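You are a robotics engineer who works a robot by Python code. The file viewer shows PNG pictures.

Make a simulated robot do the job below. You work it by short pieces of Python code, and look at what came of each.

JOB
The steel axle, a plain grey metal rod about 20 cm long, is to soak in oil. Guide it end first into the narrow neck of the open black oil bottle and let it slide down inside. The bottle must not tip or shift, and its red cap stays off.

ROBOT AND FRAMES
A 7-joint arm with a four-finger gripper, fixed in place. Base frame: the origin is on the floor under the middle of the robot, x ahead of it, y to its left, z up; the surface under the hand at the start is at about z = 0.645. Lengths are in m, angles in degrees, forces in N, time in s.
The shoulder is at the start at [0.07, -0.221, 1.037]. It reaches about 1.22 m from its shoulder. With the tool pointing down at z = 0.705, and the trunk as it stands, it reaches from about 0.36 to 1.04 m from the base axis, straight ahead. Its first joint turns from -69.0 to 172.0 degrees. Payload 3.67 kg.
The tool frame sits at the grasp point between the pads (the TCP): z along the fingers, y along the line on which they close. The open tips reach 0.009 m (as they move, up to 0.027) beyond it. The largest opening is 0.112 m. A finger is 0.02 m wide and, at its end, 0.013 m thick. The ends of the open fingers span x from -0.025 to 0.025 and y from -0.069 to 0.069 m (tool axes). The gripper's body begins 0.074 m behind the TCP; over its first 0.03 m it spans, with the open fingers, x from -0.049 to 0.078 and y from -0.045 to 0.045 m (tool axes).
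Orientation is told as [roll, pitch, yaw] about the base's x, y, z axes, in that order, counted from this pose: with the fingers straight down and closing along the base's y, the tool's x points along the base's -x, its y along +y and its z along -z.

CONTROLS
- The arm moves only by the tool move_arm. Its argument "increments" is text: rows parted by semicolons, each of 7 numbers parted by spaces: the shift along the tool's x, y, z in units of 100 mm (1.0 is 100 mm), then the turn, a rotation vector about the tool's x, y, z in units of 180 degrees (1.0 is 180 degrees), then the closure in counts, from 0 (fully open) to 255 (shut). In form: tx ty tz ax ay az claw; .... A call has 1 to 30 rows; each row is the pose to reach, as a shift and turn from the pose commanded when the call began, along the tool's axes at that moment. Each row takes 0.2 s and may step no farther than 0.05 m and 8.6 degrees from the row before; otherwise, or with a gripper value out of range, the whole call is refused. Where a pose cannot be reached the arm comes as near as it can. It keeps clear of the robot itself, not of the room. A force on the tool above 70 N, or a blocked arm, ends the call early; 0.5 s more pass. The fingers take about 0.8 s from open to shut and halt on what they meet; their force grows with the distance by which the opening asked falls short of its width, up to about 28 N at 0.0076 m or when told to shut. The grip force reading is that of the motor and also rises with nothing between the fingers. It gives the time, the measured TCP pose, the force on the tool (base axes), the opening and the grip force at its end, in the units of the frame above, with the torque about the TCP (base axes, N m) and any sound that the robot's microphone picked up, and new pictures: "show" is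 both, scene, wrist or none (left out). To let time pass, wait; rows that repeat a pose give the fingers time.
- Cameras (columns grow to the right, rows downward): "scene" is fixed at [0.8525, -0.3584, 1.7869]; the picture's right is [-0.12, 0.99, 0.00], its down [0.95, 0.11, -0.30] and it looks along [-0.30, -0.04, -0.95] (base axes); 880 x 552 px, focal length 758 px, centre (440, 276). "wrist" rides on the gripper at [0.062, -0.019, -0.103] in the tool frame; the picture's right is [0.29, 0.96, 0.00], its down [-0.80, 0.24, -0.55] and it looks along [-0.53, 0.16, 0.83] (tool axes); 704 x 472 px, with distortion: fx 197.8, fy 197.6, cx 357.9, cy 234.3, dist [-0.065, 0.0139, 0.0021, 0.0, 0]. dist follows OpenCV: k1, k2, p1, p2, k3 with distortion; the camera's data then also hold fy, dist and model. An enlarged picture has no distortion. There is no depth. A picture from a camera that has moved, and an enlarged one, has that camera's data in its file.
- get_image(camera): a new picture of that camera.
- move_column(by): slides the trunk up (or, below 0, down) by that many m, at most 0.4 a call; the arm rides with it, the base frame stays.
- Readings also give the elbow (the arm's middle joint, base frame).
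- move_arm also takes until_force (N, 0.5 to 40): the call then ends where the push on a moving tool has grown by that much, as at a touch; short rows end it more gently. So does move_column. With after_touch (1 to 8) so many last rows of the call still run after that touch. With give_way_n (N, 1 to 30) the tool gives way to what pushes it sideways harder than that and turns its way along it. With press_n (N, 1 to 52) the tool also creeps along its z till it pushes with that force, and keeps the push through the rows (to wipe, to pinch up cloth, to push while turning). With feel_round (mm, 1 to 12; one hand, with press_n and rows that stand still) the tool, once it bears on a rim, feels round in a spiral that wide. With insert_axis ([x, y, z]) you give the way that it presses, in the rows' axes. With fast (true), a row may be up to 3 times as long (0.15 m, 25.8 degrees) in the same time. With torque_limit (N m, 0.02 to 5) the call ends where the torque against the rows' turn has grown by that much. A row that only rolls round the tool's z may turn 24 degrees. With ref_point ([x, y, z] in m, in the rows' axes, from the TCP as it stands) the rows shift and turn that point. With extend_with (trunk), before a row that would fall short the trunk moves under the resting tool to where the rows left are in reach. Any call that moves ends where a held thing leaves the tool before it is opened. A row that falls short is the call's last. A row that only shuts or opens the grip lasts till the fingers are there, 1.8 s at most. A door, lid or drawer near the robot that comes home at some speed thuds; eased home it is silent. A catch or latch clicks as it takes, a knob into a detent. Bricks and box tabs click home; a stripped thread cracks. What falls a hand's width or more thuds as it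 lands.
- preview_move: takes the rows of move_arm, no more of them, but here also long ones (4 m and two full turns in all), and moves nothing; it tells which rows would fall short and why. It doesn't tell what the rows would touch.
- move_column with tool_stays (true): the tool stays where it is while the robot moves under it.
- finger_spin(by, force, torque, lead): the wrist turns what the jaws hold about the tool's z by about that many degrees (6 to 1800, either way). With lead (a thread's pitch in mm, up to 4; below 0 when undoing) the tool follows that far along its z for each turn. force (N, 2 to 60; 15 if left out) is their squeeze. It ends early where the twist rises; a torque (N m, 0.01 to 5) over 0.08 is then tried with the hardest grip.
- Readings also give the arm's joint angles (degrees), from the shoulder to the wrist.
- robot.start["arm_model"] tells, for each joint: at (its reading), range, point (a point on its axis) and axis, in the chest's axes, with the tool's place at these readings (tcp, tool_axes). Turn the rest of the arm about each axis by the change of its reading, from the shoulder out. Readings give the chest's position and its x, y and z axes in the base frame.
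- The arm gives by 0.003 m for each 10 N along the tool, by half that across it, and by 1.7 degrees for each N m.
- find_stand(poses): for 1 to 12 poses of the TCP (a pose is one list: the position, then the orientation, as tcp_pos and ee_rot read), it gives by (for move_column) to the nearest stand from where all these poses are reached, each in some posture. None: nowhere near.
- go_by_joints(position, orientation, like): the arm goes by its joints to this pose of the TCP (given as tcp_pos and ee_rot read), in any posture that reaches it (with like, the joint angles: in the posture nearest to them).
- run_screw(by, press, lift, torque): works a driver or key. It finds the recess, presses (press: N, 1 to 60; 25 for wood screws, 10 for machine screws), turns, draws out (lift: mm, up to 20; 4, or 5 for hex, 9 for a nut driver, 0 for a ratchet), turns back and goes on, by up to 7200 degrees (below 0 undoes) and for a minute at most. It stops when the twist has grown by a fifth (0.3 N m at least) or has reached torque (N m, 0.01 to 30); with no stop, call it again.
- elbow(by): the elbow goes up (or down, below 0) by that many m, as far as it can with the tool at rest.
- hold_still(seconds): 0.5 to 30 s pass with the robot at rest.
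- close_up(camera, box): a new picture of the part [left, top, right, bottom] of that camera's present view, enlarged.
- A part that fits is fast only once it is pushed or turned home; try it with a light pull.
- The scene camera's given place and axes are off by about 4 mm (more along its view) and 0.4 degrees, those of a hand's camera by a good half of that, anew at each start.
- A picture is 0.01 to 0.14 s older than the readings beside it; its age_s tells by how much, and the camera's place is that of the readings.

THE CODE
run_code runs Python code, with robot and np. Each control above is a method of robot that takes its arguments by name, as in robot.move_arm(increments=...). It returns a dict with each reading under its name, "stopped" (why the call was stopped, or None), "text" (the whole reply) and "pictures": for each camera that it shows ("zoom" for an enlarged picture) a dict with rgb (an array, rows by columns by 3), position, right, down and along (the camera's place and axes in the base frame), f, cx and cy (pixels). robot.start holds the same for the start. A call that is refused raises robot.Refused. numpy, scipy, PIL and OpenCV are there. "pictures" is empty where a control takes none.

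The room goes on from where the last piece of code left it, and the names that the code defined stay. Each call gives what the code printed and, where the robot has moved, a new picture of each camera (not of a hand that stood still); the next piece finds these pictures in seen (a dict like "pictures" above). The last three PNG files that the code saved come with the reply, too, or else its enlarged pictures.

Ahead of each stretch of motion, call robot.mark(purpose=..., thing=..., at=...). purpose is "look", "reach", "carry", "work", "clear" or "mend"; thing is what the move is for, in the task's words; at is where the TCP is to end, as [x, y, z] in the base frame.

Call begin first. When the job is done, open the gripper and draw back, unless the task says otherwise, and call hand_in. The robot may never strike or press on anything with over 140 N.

Request:
begin()

```text
The code runs in /workdir/runs/start0.
time: 0.0
tcp_pos: [0.4264, -0.5972, 1.1111]
ee_rot: [0.0, 0.0, -0.1]
wrist_force: [-0.3, 1.0, -0.5]
moment: [0.02, 0.0, -0.01]
grip_width: 0.112
grip_force: 0.1
joint angles: [132.2, -15.5, -87.6, 115.5, -131.0, 81.7, 84.0]
elbow: [0.4473, -0.1163, 1.3805]
trunk travel left (down, up): [-0.485, 0.355]
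chest position: [-0.0005, -0.0004, 1.0369]
chest axes: [[1.0, -0.0002, -0.0002], [0.0002, 1.0, 0.0004], [0.0002, -0.0004, 1.0]]
at 0 s; pictures: scene, wrist
```

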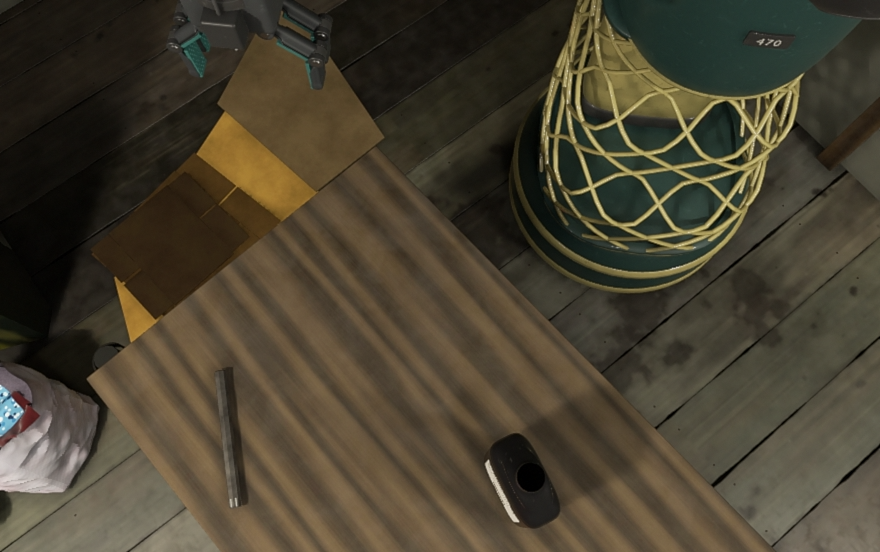

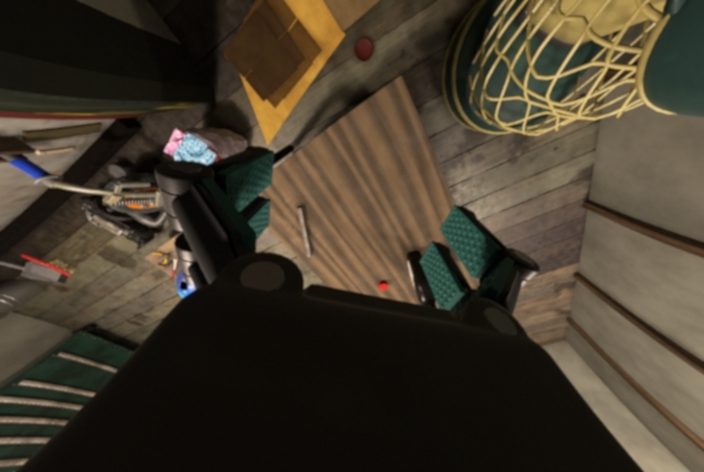

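```python
from PIL import Image
s=robot.start
print({k:v for k,v in s.items() if k not in('pictures','text')})
for c,p in s['pictures'].items():
    print(c,{k:v for k,v in p.items() if k!='rgb'})
z1=robot.close_up(camera='scene',box=[150,355,310,520])
z2=robot.close_up(camera='scene',box=[450,420,600,540])
z3=robot.close_up(camera='wrist',box=[260,170,480,330])
for z in (z1,z2,z3):
    print(z['text']); print({k:v for k,v in z['pictures']['zoom'].items() if k!='rgb'}, z['pictures']['zoom']['rgb'].shape)
```

```text
{'stopped': None, 'time': 0.0, 'tcp_pos': [0.4264, -0.5972, 1.1111], 'ee_rot': [0.0, 0.0, -0.1], 'wrist_force': [-0.3, 1.0, -0.5], 'moment': [0.02, 0.0, -0.01], 'grip_width': 0.112, 'grip_force': 0.1, 'joint angles': [132.2, -15.5, -87.6, 115.5, -131.0, 81.7, 84.0], 'elbow': [0.4473, -0.1163, 1.3805], 'trunk travel left (down, up)': [-0.485, 0.355], 'chest position': [-0.0005, -0.0004, 1.0369], 'chest axes': [[1.0, -0.0002, -0.0002], [0.0002, 1.0, 0.0004], [0.0002, -0.0004, 1.0]], 'arm_model': {'at': [132.25, -15.47, -87.62, 115.49, -131.0, 81.67, 84.02], 'range': [[-66.0, 170.0], [-23.0, 147.0], [-147.0, 147.0], [2.0, 144.0], [-164.0, 164.0], [-115.0, 115.0], [-172.0, 172.0]], 'point': [[0.0698, -0.1358, 0.0001], [0.0698, -0.2211, 0.0002], [0.1811, -0.1795, 0.1013], [0.449, -0.1174, 0.3426], [0.4601, -0.2749, 0.3441], [0.4263, -0.5961, 0.297], [0.4263, -0.5962, 0.242]], 'axis': [[0.0, -1.0, 0.0004], [0.6725, -0.0003, -0.7401], [0.7133, 0.267, 0.648], [0.6637, 0.0397, -0.7469], [-0.1037, -0.9841, -0.1444], [0.9945, -0.1047, -0.0001], [-0.0002, -0.0004, -1.0]], 'slides': [False, False, False, False, False, False, False], 'tcp': [0.4263, -0.5962, 0.0755], 'tool_axes': [[-1.0, 0.0006, 0.0002], [0.0006, 1.0, -0.0004], [-0.0002, -0.0004, -1.0]]}}
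scene {'position': array([ 0.8525, -0.3584,  1.7869]), 'right': array([-0.1175,  0.9931,  0.    ]), 'down': array([ 0.9465,  0.112 , -0.3026]), 'along': array([-0.3005, -0.0356, -0.9531]), 'f': 758.3, 'cx': 440.0, 'cy': 276.0, 'age_s': 0.072}
wrist {'position': array([ 0.365 , -0.6152,  1.2138]), 'right': array([-2.883e-01,  9.575e-01, -1.000e-04]), 'down': array([0.7985, 0.2404, 0.552 ]), 'along': array([ 0.5285,  0.1591, -0.8338]), 'f': 197.8, 'cx': 357.9, 'cy': 234.3, 'fy': 197.6, 'dist': array([-0.065 ,  0.0139,  0.0021,  0.    ,  0.    ]), 'model': 'radial', 'age_s': 0.023}
3.35 times; it has an f, cx and cy of its own
{'position': array([ 0.8525, -0.3584,  1.7869]), 'right': array([-0.1175,  0.9931,  0.    ]), 'down': array([ 0.9465,  0.112 , -0.3026]), 'along': array([-0.3005, -0.0356, -0.9531]), 'f': 2536.9, 'cx': 1142.5, 'cy': -264.3, 'age_s': 0.072} (552, 880, 3)
4.60 times; it has an f, cx and cy of its own
{'position': array([ 0.8525, -0.3584,  1.7869]), 'right': array([-0.1175,  0.9931,  0.    ]), 'down': array([ 0.9465,  0.112 , -0.3026]), 'along': array([-0.3005, -0.0356, -0.9531]), 'f': 3488.2, 'cx': 49.0, 'cy': -662.4, 'age_s': 0.072} (552, 880, 3)
2.86 times; it has an f, cx and cy of its own
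{'position': array([ 0.365 , -0.6152,  1.2138]), 'right': array([-2.883e-01,  9.575e-01, -1.000e-04]), 'down': array([0.7985, 0.2404, 0.552 ]), 'along': array([ 0.5285,  0.1591, -0.8338]), 'f': 565.3, 'cx': 314.9, 'cy': 190.5, 'age_s': 0.023} (474, 704, 3)
at 0 s; pictures: 002_zoom.png, 003_zoom.png, 004_zoom.png
```

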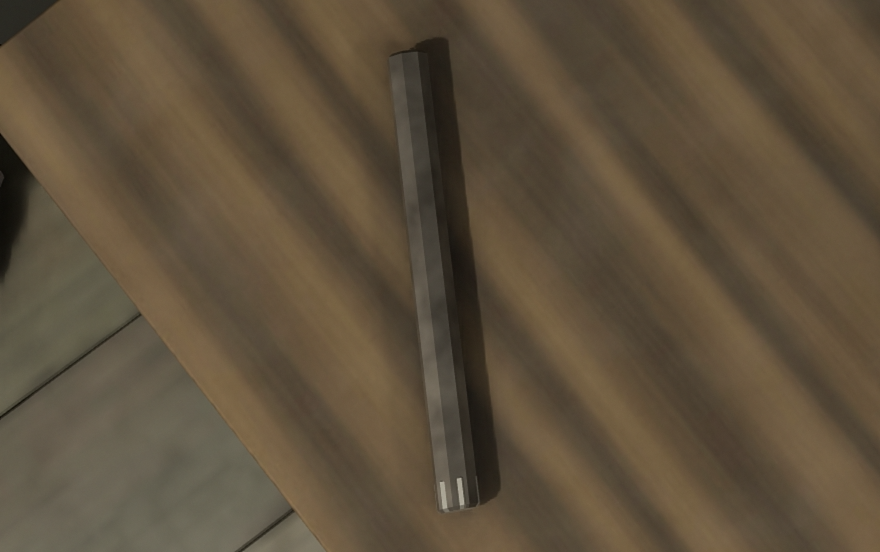

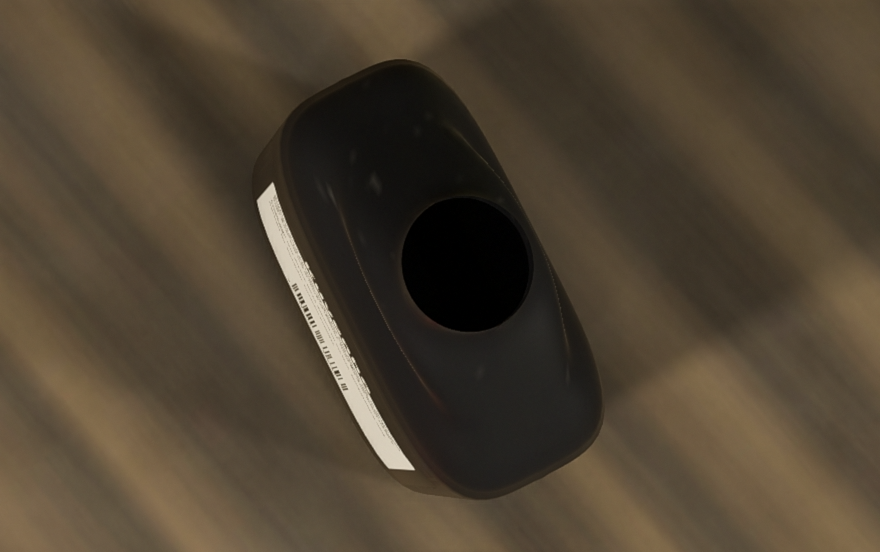

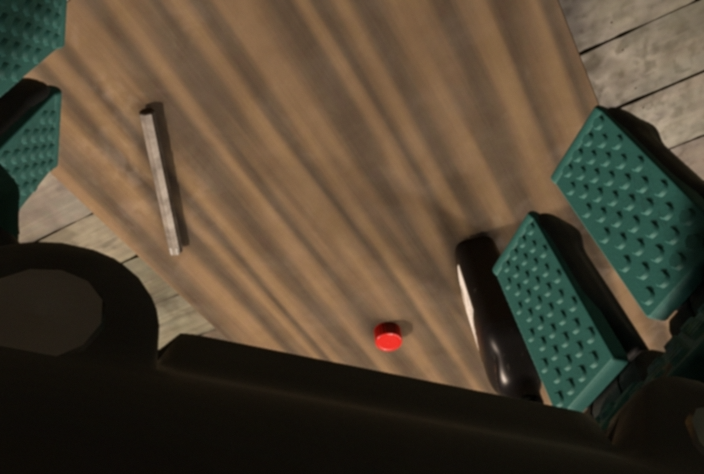

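```python
import cv2
from scipy.spatial.transform import Rotation as Rot
def ray(p,u,v):
    if 'dist' in p and p['dist'] is not None:
        K=np.array([[p['f'],0,p['cx']],[0,p['fy'],p['cy']],[0,0,1]])
        x,y=cv2.undistortPointsIter(np.array([[[u,v]]],float),K,np.array(p['dist']),None,None,(3,100,1e-9))[0,0]
    else:
        x=(u-p['cx'])/p['f'];y=(v-p['cy'])/p['f']
    d=p['along']+x*p['right']+y*p['down']
    return np.array(p['position']),d/np.linalg.norm(d)
def onz(p,u,v,z):
    o,d=ray(p,u,v);return o+d*(z-o[2])/d[2]
def proj(p,X):
    d=np.array(X)-p['position'];x=d@p['right']/(d@p['along']);y=d@p['down']/(d@p['along'])
    if 'dist' in p and p['dist'] is not None:
        k1,k2,p1,p2,k3=p['dist'];r2=x*x+y*y;k=1+k1*r2+k2*r2*r2
        xd=x*k+2*p1*x*y+p2*(r2+2*x*x);yd=y*k+p1*(r2+2*y*y)+2*p2*x*y
        return np.stack([p['cx']+p['f']*xd,p['cy']+p['fy']*yd],-1)
    return np.stack([p['cx']+p['f']*x,p['cy']+p['f']*y],-1)
def tri(rs):
    A=np.zeros((3,3));b=np.zeros(3)
    for o,d in rs:
        M=np.eye(3)-np.outer(d,d);A+=M;b+=M@o
    X=np.linalg.solve(A,b)
    return X,[np.linalg.norm(np.cross(X-o,d)) for o,d in rs]
np.set_printoptions(precision=4,suppress=True)
Z1,Z2,Z3=[z['pictures']['zoom'] for z in (z1,z2,z3)]
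print(tri([ray(Z1,409,54),ray(Z3,147,112)]))
print(tri([ray(Z1,458,510),ray(Z3,176,253)]))
a=onz(Z1,409,54,.654);b=onz(Z1,458,510,.654);print(a,b,np.linalg.norm(a-b))
print('w',np.linalg.norm(onz(Z1,412,280,.654)-onz(Z1,453,276,.654)))
for z in (.645,.8,.85,.88,.9,.95):
    print(z,onz(Z2,466.5,264,z),np.linalg.norm(onz(Z2,402,264,z)-onz(Z2,531,264,z)))
print('cap',onz(Z3,388,338,.66))
print('bottle base',onz(Z3,458,245,.645),onz(Z3,485,233,.645),onz(Z2,253,185,.645),onz(Z2,410,490,.645))
S=s['pictures']['scene']
print('table',[onz(S,*q,.645) for q in [(87,379),(376,148),(770,546),(219,550)]])
im=(np.clip((Z2['rgb']/255.)**0.5*1.4,0,1)*255).astype(np.uint8);Image.fromarray(im).save('b.png')
z4=robot.close_up(camera='wrist',box=[380,235,470,320]);Z4=z4['pictures']['zoom']
im=(np.clip((Z4['rgb']/255.)**0.6*1.2,0,1)*255).astype(np.uint8);Image.fromarray(im).save('c.png')
z5=robot.close_up(camera='scene',box=[190,450,280,520]);Z5=z5['pictures']['zoom']
im=(np.clip((Z5['rgb']/255.)**0.7*1.4,0,1)*255).astype(np.uint8);Image.fromarray(im).save('d.png')
```

```text
(array([ 0.6816, -0.7152,  0.6411]), [np.float64(0.00013526185728892544), np.float64(0.00013526185728875593)])
(array([ 0.8743, -0.6527,  0.6418]), [np.float64(0.0007818341133128396), np.float64(0.0007818341133128039)])
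[ 0.6836 -0.7113  0.654 ] [ 0.8743 -0.6503  0.654 ] 0.2001959023482355
w 0.01792689149681705
0.645 [ 0.7827 -0.2335  0.645 ] 0.04086320197472178
0.8 [ 0.7922 -0.2505  0.8   ] 0.03531648483129252
0.85 [ 0.7952 -0.256   0.85  ] 0.03352722123663793
0.88 [ 0.797  -0.2592  0.88  ] 0.032453663079845166
0.9 [ 0.7983 -0.2614  0.9   ] 0.03173795764198329
0.95 [ 0.8013 -0.2669  0.95  ] 0.029948694047328674
cap [ 0.9267 -0.3377  0.66  ]
bottle base [ 0.753  -0.3058  0.645 ] [ 0.7252 -0.2812  0.645 ] [ 0.7664 -0.3031  0.645 ] [ 0.8525 -0.2454  0.645 ]
table [array([ 0.7178, -0.9128,  0.645 ]), array([ 0.2824, -0.5335,  0.645 ]), array([0.8368, 0.1114, 0.645 ]), array([ 0.9339, -0.6642,  0.645 ])]
at 0 s; pictures: b.png, c.png, d.png
```

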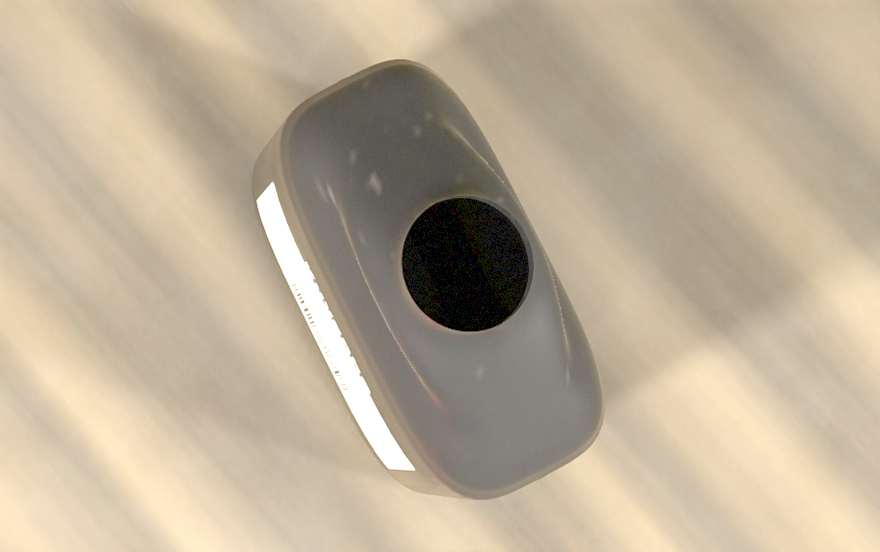

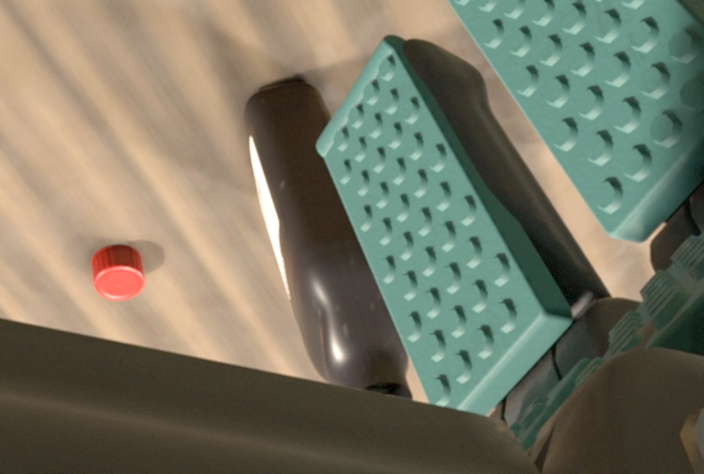

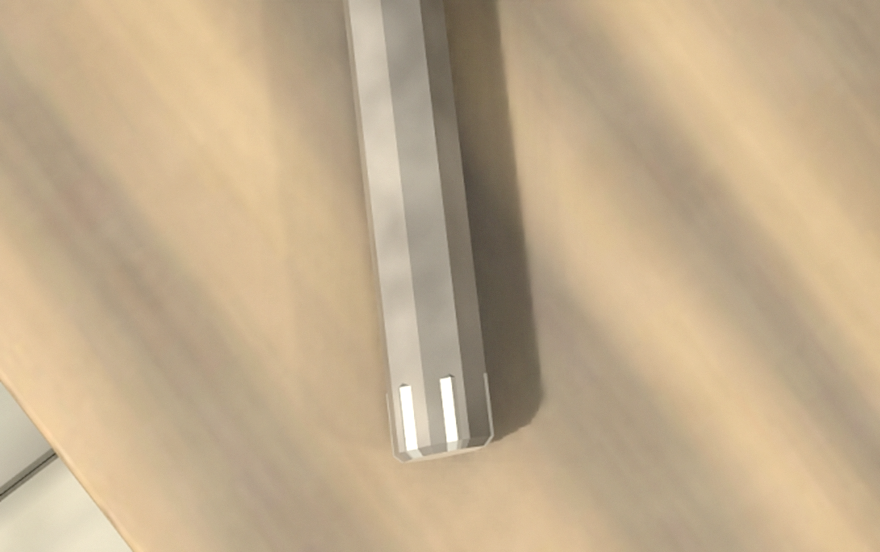

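```python
def avg(cam,box,n=12):
    acc=0
    for i in range(n):
        z=robot.close_up(camera=cam,box=box)['pictures']['zoom'];acc=acc+z['rgb'].astype(float)
    z=dict(z);z['rgb']=acc/n;return z
N=avg('scene',[500,452,560,502],20)
print({k:v for k,v in N.items() if k!='rgb'})
g=cv2.GaussianBlur(N['rgb'],(0,0),2)
print(g[276,280:600:10].mean(1))
Image.fromarray(np.clip(g*25,0,255).astype(np.uint8)).save('b.png')
Image.fromarray(np.clip(g*5,0,255).astype(np.uint8)).save('c.png')
```

```text
{'position': array([ 0.8525, -0.3584,  1.7869]), 'right': array([-0.1175,  0.9931,  0.    ]), 'down': array([ 0.9465,  0.112 , -0.3026]), 'along': array([-0.3005, -0.0356, -0.9531]), 'f': 8371.7, 'cx': -553.6, 'cy': -1943.0, 'age_s': 0.072}
[29.7974 26.6607  0.8645  0.8691  0.8679  0.8464  0.6518  0.226   0.2709
  0.2704  0.2558  0.2668  0.2615  0.4861  0.61    0.4249  0.2706  0.2766
  0.2628  0.2529  0.6591  0.683   0.6212  0.8834  0.865   0.8384  0.8578
  0.8978  0.8908  0.8959  0.8622  0.9159]
at 0 s; pictures: b.png, c.png
```

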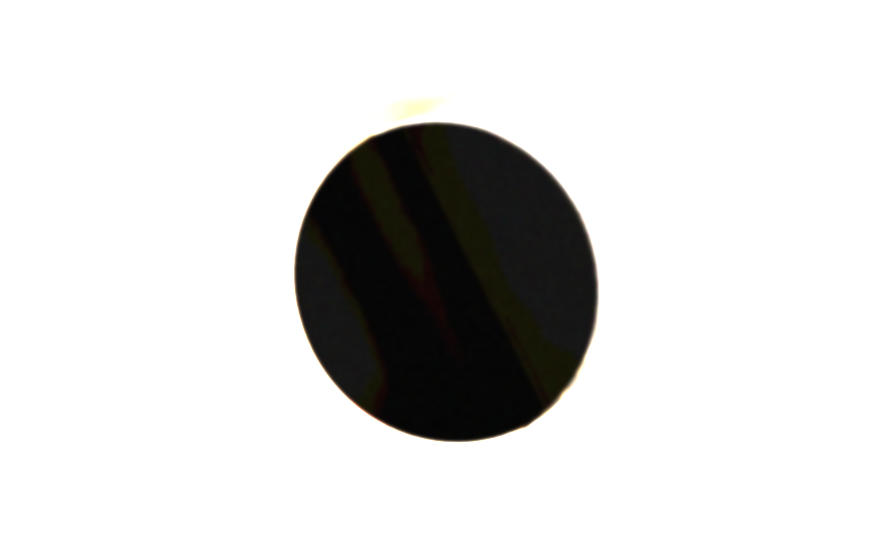

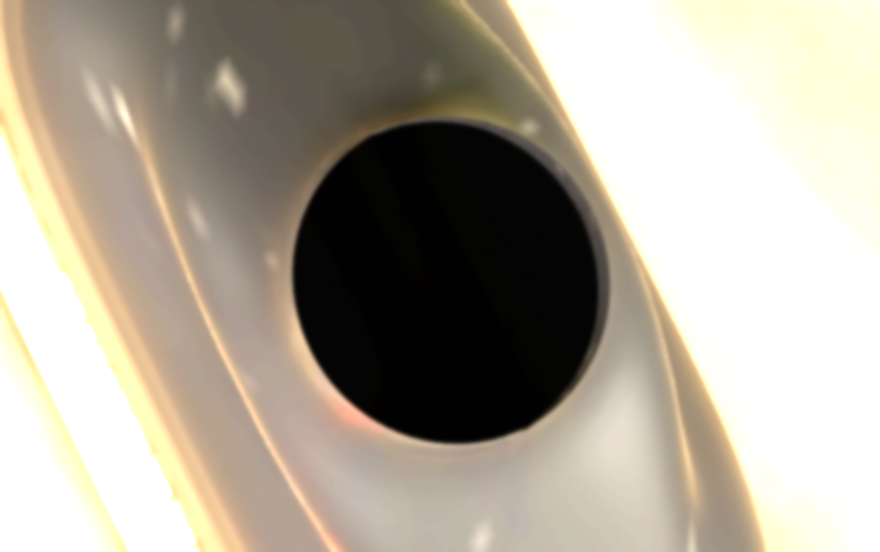

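```python
from scipy.spatial.transform import Slerp
R0=np.diag([-1.,1,-1])
def Rof(e): return Rot.from_euler('xyz',e,degrees=True).as_matrix()@R0
def eul(R): return Rot.from_matrix(R@R0.T).as_euler('xyz',degrees=True)
def rows(p0,Rr0,poses):
    out=[]
    for p,R,c in poses:
        t=Rr0.T@(np.array(p)-p0)*10; a=Rot.from_matrix(Rr0.T@R).as_rotvec()/np.pi
        out.append(' '.join('%.5f'%x for x in list(t)+list(a))+' %d'%round(c))
    return '; '.join(out)
def steps(p0,Rr0,poses):
    ps=[(p0,Rr0)]+[(np.array(p),R) for p,R,c in poses]
    return max(np.linalg.norm(b[0]-a[0]) for a,b in zip(ps,ps[1:])),max(np.degrees(Rot.from_matrix(a[1].T@b[1]).magnitude()) for a,b in zip(ps,ps[1:]))
def bez(P,t):
    P=[np.array(p,float) for p in P]
    while len(P)>1: P=[a*(1-t)+b*t for a,b in zip(P,P[1:])]
    return P[0]
def sm(t): t=np.clip(t,0,1); return t*t*(3-2*t)
def slerp(Ra,Rb,t): return Ra@Rot.from_rotvec(Rot.from_matrix(Ra.T@Rb).as_rotvec()*t).as_matrix()
print('neck base',tri([ray(Z4,388,395),ray(N,440,281)]))
A=onz(Z1,409,54,.654);B=onz(Z1,458,510,.654);u=(B-A)/np.linalg.norm(B-A);yaw=np.degrees(np.arctan2(u[1],u[0]));print(yaw)
G=B-0.043*u
pc=np.array(s['tcp_pos']);Rc=Rof(s['ee_rot'])
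for fy in (0,-20,-40):
    poses=[([G[0],G[1],.75],Rof([0,0,yaw]),150),([G[0],G[1],.674],Rof([0,0,yaw]),150),([G[0],G[1],.76],Rof([0,0,yaw]),255),([.79,-.45,1.03],Rof([0,-55,(yaw+fy)/2]),255),([.78,-.255,1.07],Rof([0,-90,fy]),255),([.78,-.255,.91],Rof([0,-90,fy]),255)]
    print(fy,Rof([0,-90,fy])[:,2],robot.preview_move(increments=rows(pc,Rc,poses))['text'])
```

```text
neck base (array([ 0.7927, -0.2529,  0.8397]), [np.float64(0.00349046985813167), np.float64(0.003490469858131551)])
17.728058790780146
0 [ 1.  0. -0.] every row is in reach
-20 [ 0.9397 -0.342  -0.    ] every row is in reach
-40 [ 0.766  -0.6428 -0.    ] every row is in reach
at 0 s; pictures: scene, wrist
```

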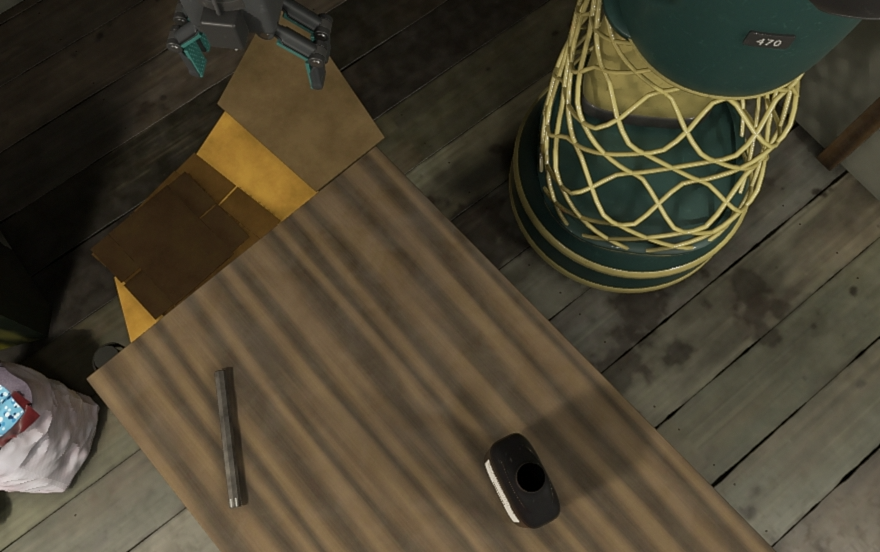

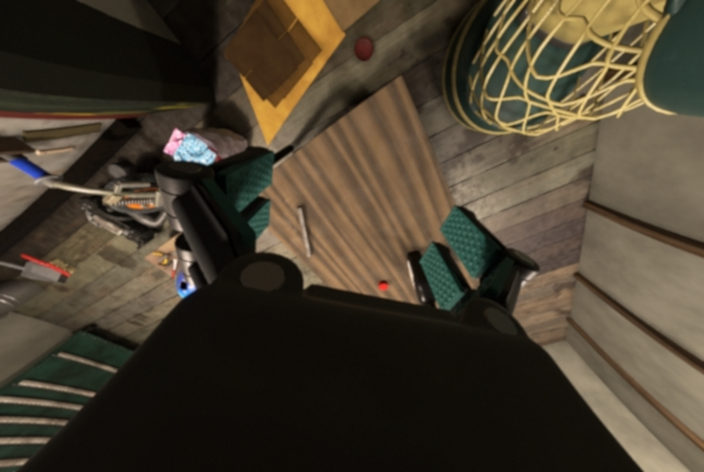

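```python
# still pictures from the start pose, kept for measuring
W0=avg('wrist',[250,80,480,310],4); S0=avg('scene',[60,200,500,552],4); W0r=avg('wrist',[265,190,350,270],4)
log=[]
def go(poses,**kw):
    global pc,Rc
    print('max step',steps(pc,Rc,poses))
    r=robot.move_arm(increments=rows(pc,Rc,poses),**kw)
    print(r['text'])
    if r['stopped'] is None: pc=np.array(poses[-1][0],float);Rc=poses[-1][1]
    else: pc=np.array(r['tcp_pos']);Rc=Rof(r['ee_rot'])
    log.append(r);return r
Rg=Rof([0,0,yaw]);pre=np.array([G[0],G[1],.735])
robot.mark(purpose='reach',thing='steel axle',at=[G[0],G[1],.674])
n=19
def trap(t,a=.25):
    v=1/(1-a)
    return v*t*t/(2*a) if t<a else (1-v*(1-t)**2/(2*a) if t>1-a else v*(t-a/2))
def arc(P,n,a=.25):
    ts=np.linspace(0,1,400);X=np.array([bez(P,t) for t in ts]);L=np.r_[0,np.cumsum(np.linalg.norm(np.diff(X,axis=0),axis=1))]
    return [bez(P,np.interp(trap(i/n,a)*L[-1],L,ts)) for i in range(1,n+1)]
P=arc([pc,pc+(pre-pc)*[.45,.45,.25],pre+[0,0,.15],pre],n)
poses=[(P[i],slerp(Rc,Rg,sm((i+1)/n/.85)),140*sm(((i+1)/n-.2)/.7)) for i in range(n)]
r=go(poses)
W1=avg('wrist',[200,20,520,320],3);Image.fromarray(W1['rgb'].astype(np.uint8)).save('b.png')
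S1=avg('scene',[100,380,320,552],3);Image.fromarray(S1['rgb'].astype(np.uint8)).save('c.png')
```

```text
max step (np.float64(0.04076485028637762), np.float64(1.649153793654132))
time: 5.0
tcp_pos: [0.8344, -0.6625, 0.7373]
ee_rot: [0.0, 0.0, 17.8]
wrist_force: [0.0, -0.7, -0.8]
moment: [-0.02, 0.0, -0.02]
grip_width: 0.0507
grip_force: 0.0
joint angles: [99.1, 2.4, -64.1, 64.5, -110.4, 71.0, 100.8]
elbow: [0.5849, -0.2776, 1.1025]
joints allow a turn about the tool's z of: [70.0, -290.0]
trunk travel left (down, up): [-0.485, 0.355]
chest position: [-0.0004, -0.0006, 1.037]
chest axes: [[1.0, 0.0, -0.0003], [0.0, 1.0, 0.0006], [0.0003, -0.0006, 1.0]]
at 5 s; pictures: scene, wrist, b.png, c.png
```

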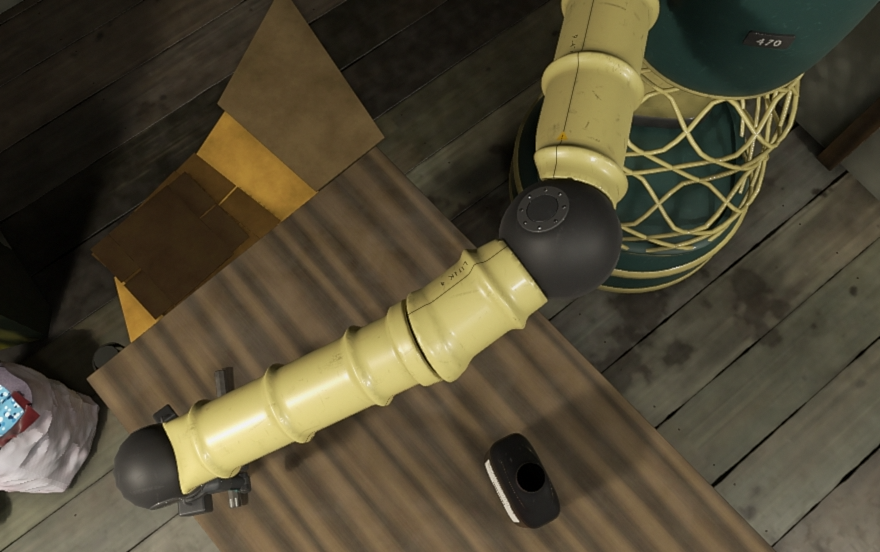

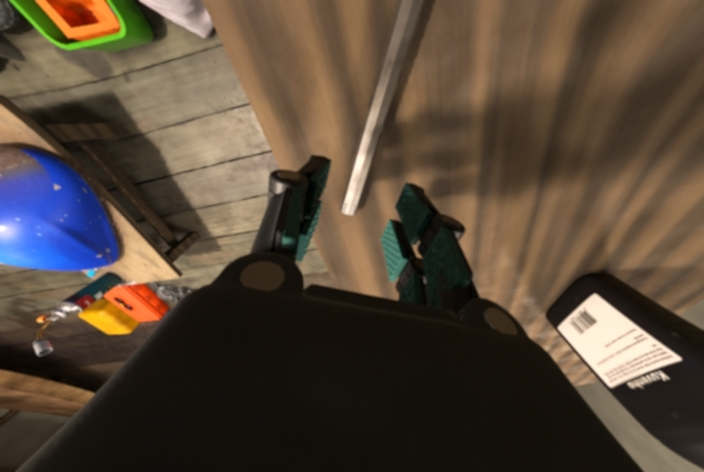

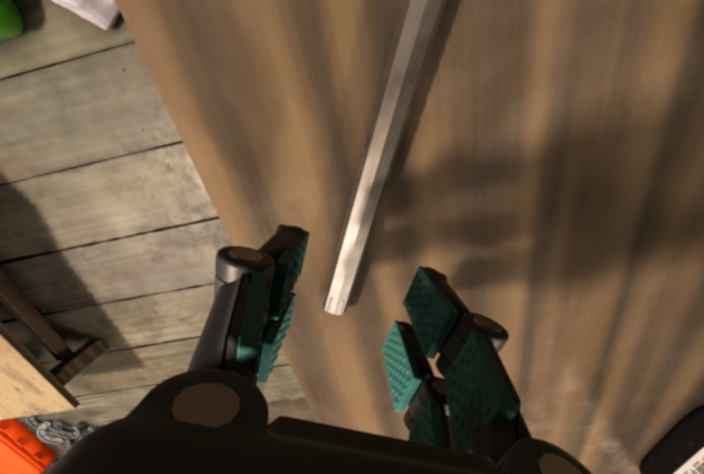

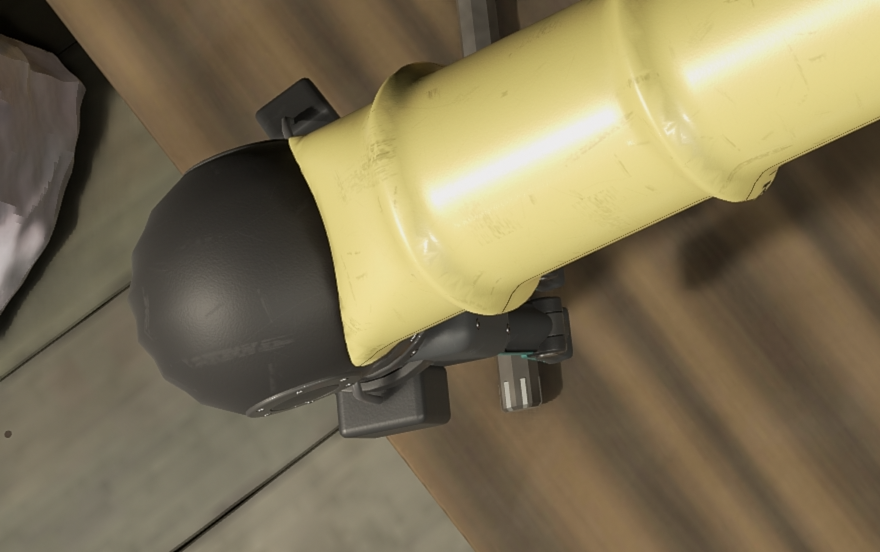

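```python
Wf=seen['wrist'];Wf1=Wf
W1a=avg('wrist',[300,150,420,240],4);Image.fromarray(W1a['rgb'].astype(np.uint8)).save('b.png')
W1b=avg('wrist',[340,0,460,90],4);Image.fromarray(W1b['rgb'].astype(np.uint8)).save('c.png')
Image.fromarray(W0r['rgb'].astype(np.uint8)).save('d.png')
for p in (Wf,W1,W1a,W1b):print({k:v for k,v in p.items() if k!='rgb'})
pm=np.array(r['tcp_pos']);Rm=Rof(r['ee_rot'])
for z in (.648,.654,.66):
    print(z,[Rm.T@(onz(W1,*q,z)-pm) for q in [(334,311),(428,2)]])
print(tri([ray(W1,334,311),ray(Z1,458,510)]))
print(tri([ray(W1,334,311),ray(Z3,176,253)]))
```

```text
{'position': array([ 0.7811, -0.6996,  0.8387]), 'right': array([-0.5672,  0.8236,  0.0002]), 'down': array([0.6852, 0.4718, 0.5549]), 'along': array([ 0.457 ,  0.3148, -0.8319]), 'f': 197.8, 'cx': 357.9, 'cy': 234.3, 'fy': 197.6, 'dist': array([-0.065 ,  0.0139,  0.0021,  0.    ,  0.    ]), 'model': 'radial', 'age_s': 0.016}
{'position': array([ 0.7811, -0.6996,  0.8387]), 'right': array([-0.5672,  0.8236,  0.0002]), 'down': array([0.6852, 0.4718, 0.5549]), 'along': array([ 0.457 ,  0.3148, -0.8319]), 'f': 289.1, 'cx': 348.5, 'cy': 342.5, 'age_s': 0.016}
{'position': array([ 0.7811, -0.6996,  0.8387]), 'right': array([-0.5672,  0.8236,  0.0002]), 'down': array([0.6852, 0.4718, 0.5549]), 'along': array([ 0.457 ,  0.3148, -0.8319]), 'f': 1018.6, 'cx': 340.7, 'cy': 444.0, 'age_s': 0.016}
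{'position': array([ 0.7811, -0.6996,  0.8387]), 'right': array([-0.5672,  0.8236,  0.0002]), 'down': array([0.6852, 0.4718, 0.5549]), 'along': array([ 0.457 ,  0.3148, -0.8319]), 'f': 887.1, 'cx': 146.5, 'cy': 1147.1, 'age_s': 0.016}
0.648 [array([-0.036 , -0.0007,  0.0893]), array([ 0.1245, -0.0009,  0.0893])]
0.654 [array([-0.0329, -0.0013,  0.0833]), array([ 0.1225, -0.0015,  0.0833])]
0.66 [array([-0.0298, -0.0018,  0.0773]), array([ 0.1206, -0.0021,  0.0773])]
(array([ 0.873 , -0.6519,  0.6425]), [np.float64(0.001944953329363518), np.float64(0.0019449533293635765)])
(array([ 0.8696, -0.6517,  0.6466]), [np.float64(0.0001206403188184829), np.float64(0.00012064031881817642)])
at 5 s; pictures: b.png, c.png, d.png
```

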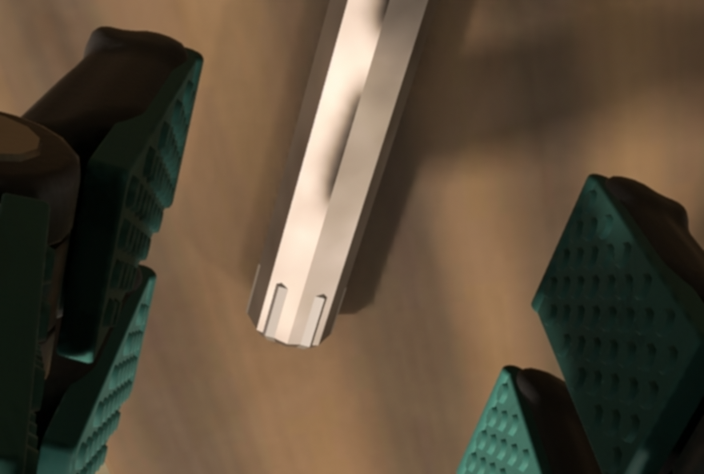

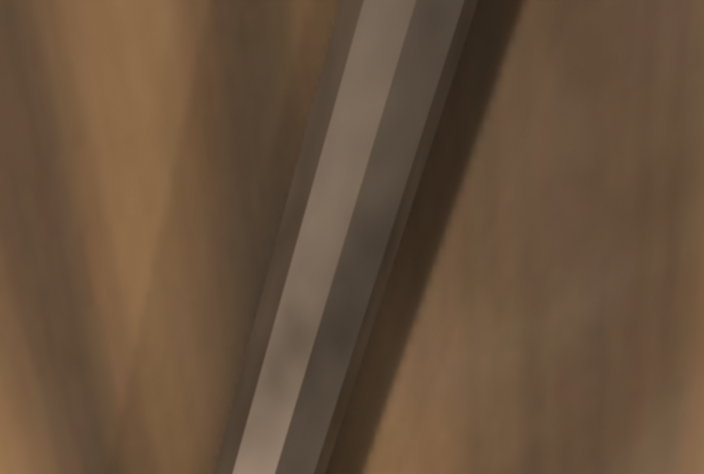

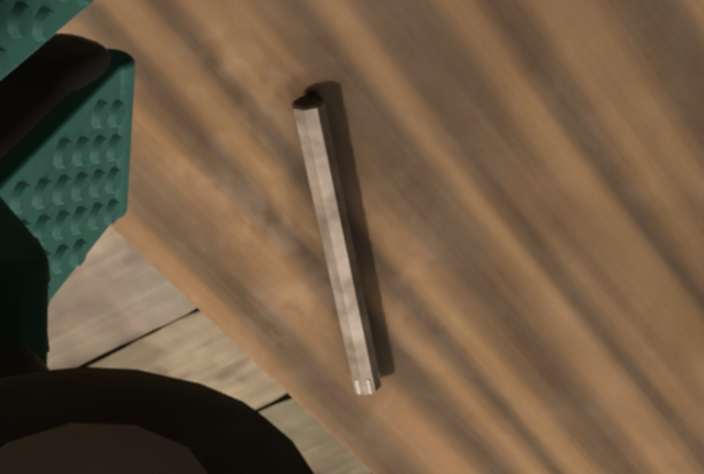

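```python
from scipy.optimize import least_squares
p_s=np.array(s['tcp_pos']);R_s=Rof(s['ee_rot'])
def tool_y(p,uv,y,pt,Rt):
    o,d=ray(p,*uv);o=Rt.T@(o-pt);d=Rt.T@d;return o+d*(y-o[1])/d[1]
for uv,y in [((597,107),.056),((553,178),.056),((530,213),.056),((493,271),.056),((61,88),-.056),((58,160),-.056)]: print(tool_y(Z3,uv,y,p_s,R_s))
for uv,y in [((595,175),.02535),((532,304),.02535),((507,367),.02535),((203,53),-.02535),((156,268),-.02535)]: print(tool_y(W1a,uv,y,pm,Rm))
# rod spline marks
print(tri([ray(W1a,281,285),ray(W0r,357.5,383)]),tri([ray(W1a,321,296),ray(W0r,369,381)]))
print(tri([ray(W1a,281,285),ray(Z5,405,385)]),tri([ray(W1a,321,296),ray(Z5,447,377)]))
# plane sweep
def ortho(p,z,xr=(.66,.92),yr=(-.74,-.36),res=.001):
    xs=np.arange(*xr,res);ys=np.arange(*yr,res);X=np.stack(list(np.meshgrid(xs,ys,indexing='ij'))+[np.full((len(xs),len(ys)),z)],-1)
    uv=proj(p,X).astype(np.float32);return cv2.remap(p['rgb'].astype(np.float32),uv[...,0],uv[...,1],cv2.INTER_LINEAR)
ims=[ortho(p,.645,(.62,.95),(-.88,-.40)) for p in (S0,W0,Wf1)]
Image.fromarray(np.clip(np.hstack(ims)*1.3,0,255).astype(np.uint8)).save('b.png')
for z in (.635,.64,.645,.65):
    e=[onz(W1,*q,z) for q in [(118,3),(228,243)]];d=(e[1]-e[0]);d/=np.linalg.norm(d)
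    print(z,[np.cross(onz(W0r,*q,z)-e[0],d)[2] for q in[(114,226),(402,472)]],[np.cross(onz(Z1,*q,z)-e[0],d)[2] for q in[(0,133),(326,550)]])
```

```text
[0.0287 0.056  0.01  ]
[0.0098 0.056  0.0097]
[-0.0011  0.056   0.01  ]
[-0.0209  0.056   0.0101]
[-0.0007 -0.056   0.0101]
[-0.0198 -0.056   0.0109]
[0.0292 0.0253 0.0279]
[0.0089 0.0253 0.0299]
[-0.001   0.0253  0.0286]
[ 0.0349 -0.0254  0.0061]
[ 0.0109 -0.0254  0.0051]
(array([ 0.8599, -0.6592,  0.6518]), [np.float64(0.0012953012785617377), np.float64(0.0012953012785618353)]) (array([ 0.857 , -0.6519,  0.6516]), [np.float64(0.0005111920522145581), np.float64(0.00051119205221439)])
(array([ 0.8623, -0.6603,  0.6471]), [np.float64(0.0015640467830053053), np.float64(0.0015640467830054256)]) (array([ 0.8597, -0.6525,  0.648 ]), [np.float64(0.0019239694434271784), np.float64(0.001923969443427162)])
0.635 [np.float64(-0.0027396396770973806), np.float64(-0.02566679832849153)] [np.float64(0.005377549138441795), np.float64(-0.0006068345146924142)]
0.64 [np.float64(-0.004391357179035299), np.float64(-0.027120458136481784)] [np.float64(0.006472590992452475), np.float64(0.0005141834815749757)]
0.645 [np.float64(-0.006043074680973065), np.float64(-0.02857411794447201)] [np.float64(0.007567632846463321), np.float64(0.001635201477842435)]
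0.65 [np.float64(-0.007694792182910904), np.float64(-0.030027777752462056)] [np.float64(0.008662674700473875), np.float64(0.002756219474109936)]
at 5 s; pictures: b.png
```

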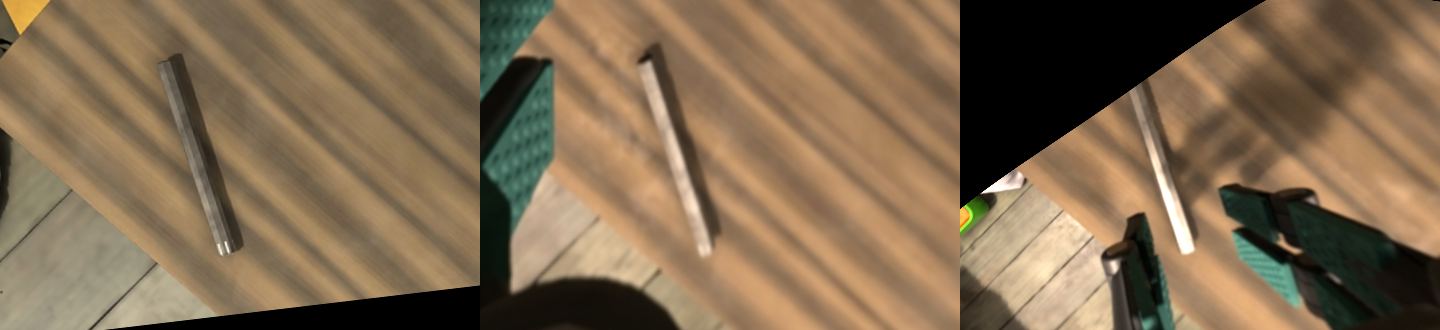

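```python
pc=pm.copy();Rc=Rm.copy()
Gp=pm+Rm@np.array([.005,-.001,0]);Gp[2]=.6735
n=8
poses=[(pc+(Gp-pc)*np.array([sm((i+1)/n*1.6)]*2+[(i+1)/n]),Rc,140+35*sm((i+1)/n*1.5)) for i in range(n)]
r=go(poses,until_force=5)
W2=avg('wrist',[280,100,470,290],3);Image.fromarray(np.clip(W2['rgb']*1.5,0,255).astype(np.uint8)).save('b.png')
W2b=avg('wrist',[340,0,500,120],3);Image.fromarray(np.clip(W2b['rgb']*1.5,0,255).astype(np.uint8)).save('c.png')
```

```text
max step (np.float64(0.008116565837840506), np.float64(0.0))
time: 7.9
tcp_pos: [0.8284, -0.6641, 0.6717]
ee_rot: [0.0, 0.2, 17.8]
wrist_force: [-0.2, -0.3, -0.2]
moment: [-0.02, 0.0, 0.01]
grip_width: 0.0341
grip_force: 0.1
joint angles: [95.0, 3.4, -62.4, 63.2, -108.2, 67.9, 100.4]
elbow: [0.587, -0.2864, 1.0641]
joints allow a turn about the tool's z of: [70.0, -290.0]
trunk travel left (down, up): [-0.485, 0.355]
chest position: [-0.0003, -0.0006, 1.037]
chest axes: [[1.0, 0.0, -0.0004], [0.0, 1.0, 0.0006], [0.0004, -0.0006, 1.0]]
at 8 s; pictures: scene, wrist, b.png, c.png
```

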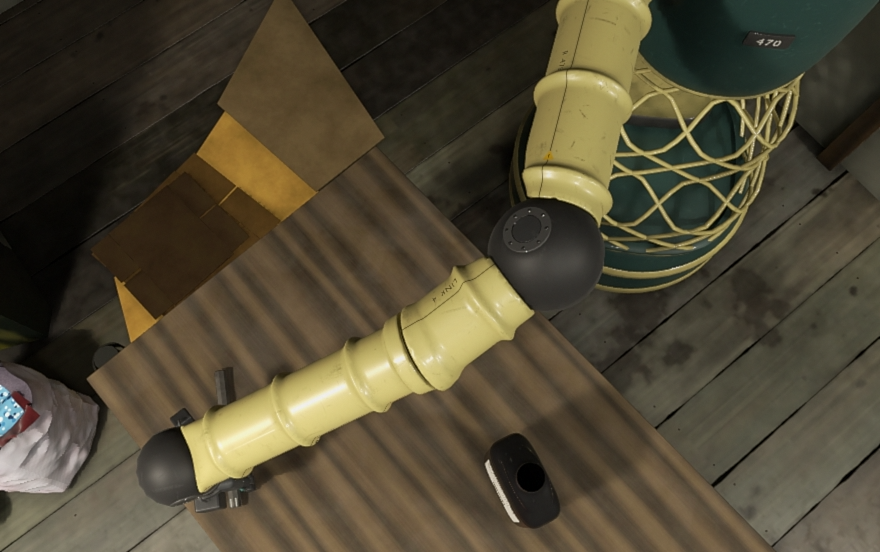

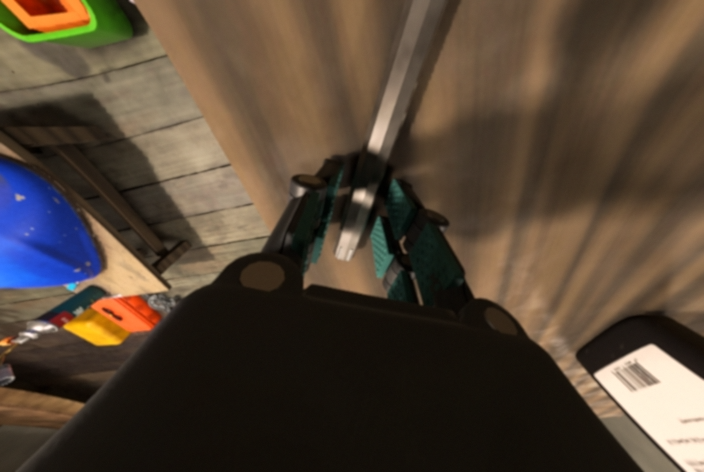

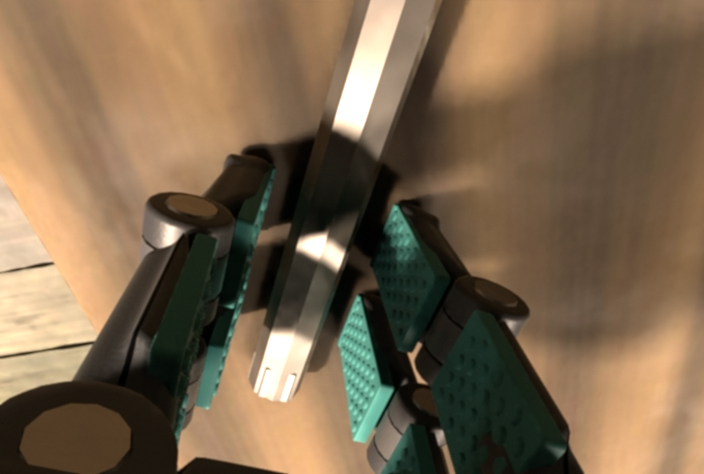

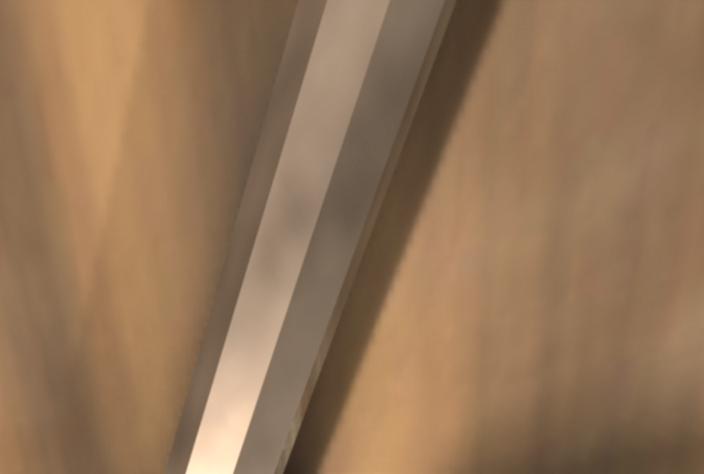

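```python
W2a=avg('wrist',[305,215,385,280],3);Image.fromarray(np.clip(W2a['rgb']*1.1,0,255).astype(np.uint8)).save('b.png')
W2c=avg('wrist',[315,130,425,220],3);Image.fromarray(np.clip((W2c['rgb']/255)**.55*330,0,255).astype(np.uint8)).save('c.png')
print(tri([ray(W1a,281,285),ray(W2,268,369)]),tri([ray(W1a,321,296),ray(W2,294,375)]))
print(tri([ray(W1a,290,346),ray(W2,273,400)]))
Wf2=seen['wrist'];pm2=np.array(r['tcp_pos']);Rm2=Rof(r['ee_rot'])
from scipy.ndimage import gaussian_filter
def hp(a):
    g=np.log(a.mean(2)+5);return gaussian_filter(g,1.5)-gaussian_filter(g,8)
for z in np.arange(.632,.654,.002):
    a=hp(ortho(Wf1,z,(.72,.77),(-.64,-.50)));b=hp(ortho(Wf2,z,(.72,.77),(-.64,-.50)))
    a2=hp(ortho(Wf1,z,(.76,.82),(-.77,-.71)));b2=hp(ortho(Wf2,z,(.76,.82),(-.77,-.71)))
    print(round(z,3),np.corrcoef(a.ravel(),b.ravel())[0,1],np.corrcoef(a2.ravel(),b2.ravel())[0,1])
for z in (.635,.64,.645,.65):
    e=[onz(W1,*q,z) for q in [(118,3),(228,243)]];d=(e[1]-e[0]);d/=np.linalg.norm(d)
    print(z,[np.cross(onz(W2,*q,z)-e[0],d)[2] for q in[(0,176),(96,333)]])
```

```text
(array([ 0.8534, -0.6625,  0.6647]), [np.float64(0.0006157802128118326), np.float64(0.0006157802128120359)]) (array([ 0.8509, -0.6552,  0.665 ]), [np.float64(0.0007117540273830867), np.float64(0.000711754027383281)])
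(array([ 0.8644, -0.6538,  0.6625]), [np.float64(0.00039561522278139), np.float64(0.000395615222781169)])
0.632 0.5628188957255305 0.15682256593169255
0.634 0.6020641007180308 0.1396248470748563
0.636 0.6383537911964638 0.12773542267410987
0.638 0.6683187734264577 0.11287287751044286
0.64 0.6911463423700129 0.10320604880630152
0.642 0.7039857165585921 0.09496137967591091
0.644 0.7080256031484558 0.08692926012638684
0.646 0.7012918155232428 0.0810935393523759
0.648 0.6832867113622926 0.07679442364678224
0.65 0.6554949096619216 0.07703663642994761
0.652 0.6146607264175545 0.07789516858612097
0.654 0.5603854340327687 0.08066603388938179
0.635 [np.float64(-0.00042230564175491786), np.float64(-0.0017579163594707986)]
0.64 [np.float64(-0.0015364441610895424), np.float64(-0.0028243885434122845)]
0.645 [np.float64(-0.0026505826804240143), np.float64(-0.0038908607273537843)]
0.65 [np.float64(-0.0037647211997585694), np.float64(-0.004957332911295173)]
at 8 s; pictures: b.png, c.png
```

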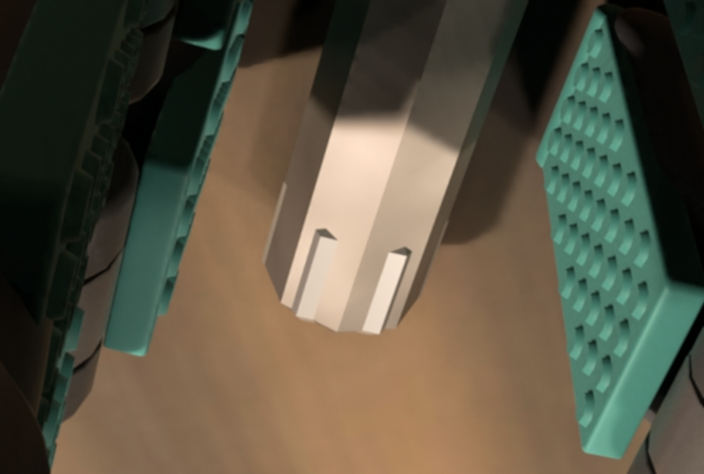

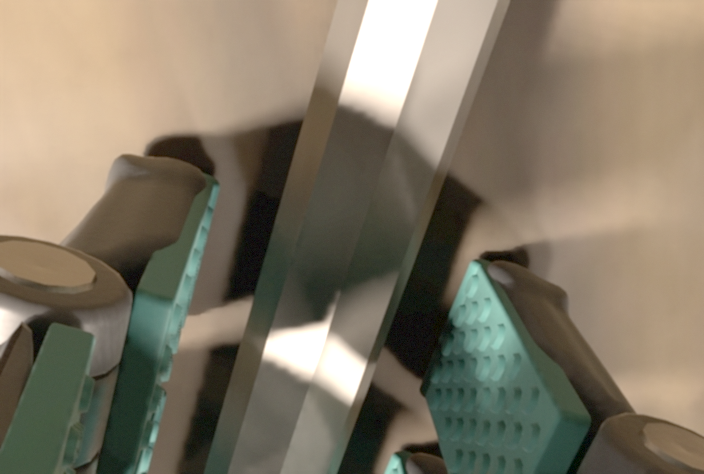

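```python
r=go([(pc,Rc,205),(pc,Rc,230),(pc,Rc,255)])
W3=avg('wrist',[280,0,500,290],3);Image.fromarray(np.clip(W3['rgb']*1.4,0,255).astype(np.uint8)).save('b.png')
W3a=avg('wrist',[305,215,385,280],3);W3b=avg('wrist',[340,0,500,120],3)
Image.fromarray(np.clip(W3a['rgb']*1.4,0,255).astype(np.uint8)).save('c.png')
```

```text
max step (np.float64(0.0), np.float64(0.0))
time: 9.5
tcp_pos: [0.8287, -0.6646, 0.6719]
ee_rot: [0.1, 0.2, 17.8]
wrist_force: [-0.5, 0.8, 0.2]
mean force: [-0.28, -0.04, 0.18]
moment: [0.1, -0.24, 0.01]
grip_width: 0.0173
grip_force: 28.5
joint angles: [95.0, 3.5, -62.4, 63.0, -108.2, 68.1, 100.6]
elbow: [0.5894, -0.286, 1.0627]
joints allow a turn about the tool's z of: [70.0, -290.0]
trunk travel left (down, up): [-0.485, 0.355]
chest position: [-0.0003, -0.0006, 1.037]
chest axes: [[1.0, 0.0, -0.0003], [0.0, 1.0, 0.0006], [0.0003, -0.0006, 1.0]]
at 10 s; pictures: scene, wrist, b.png, c.png
```

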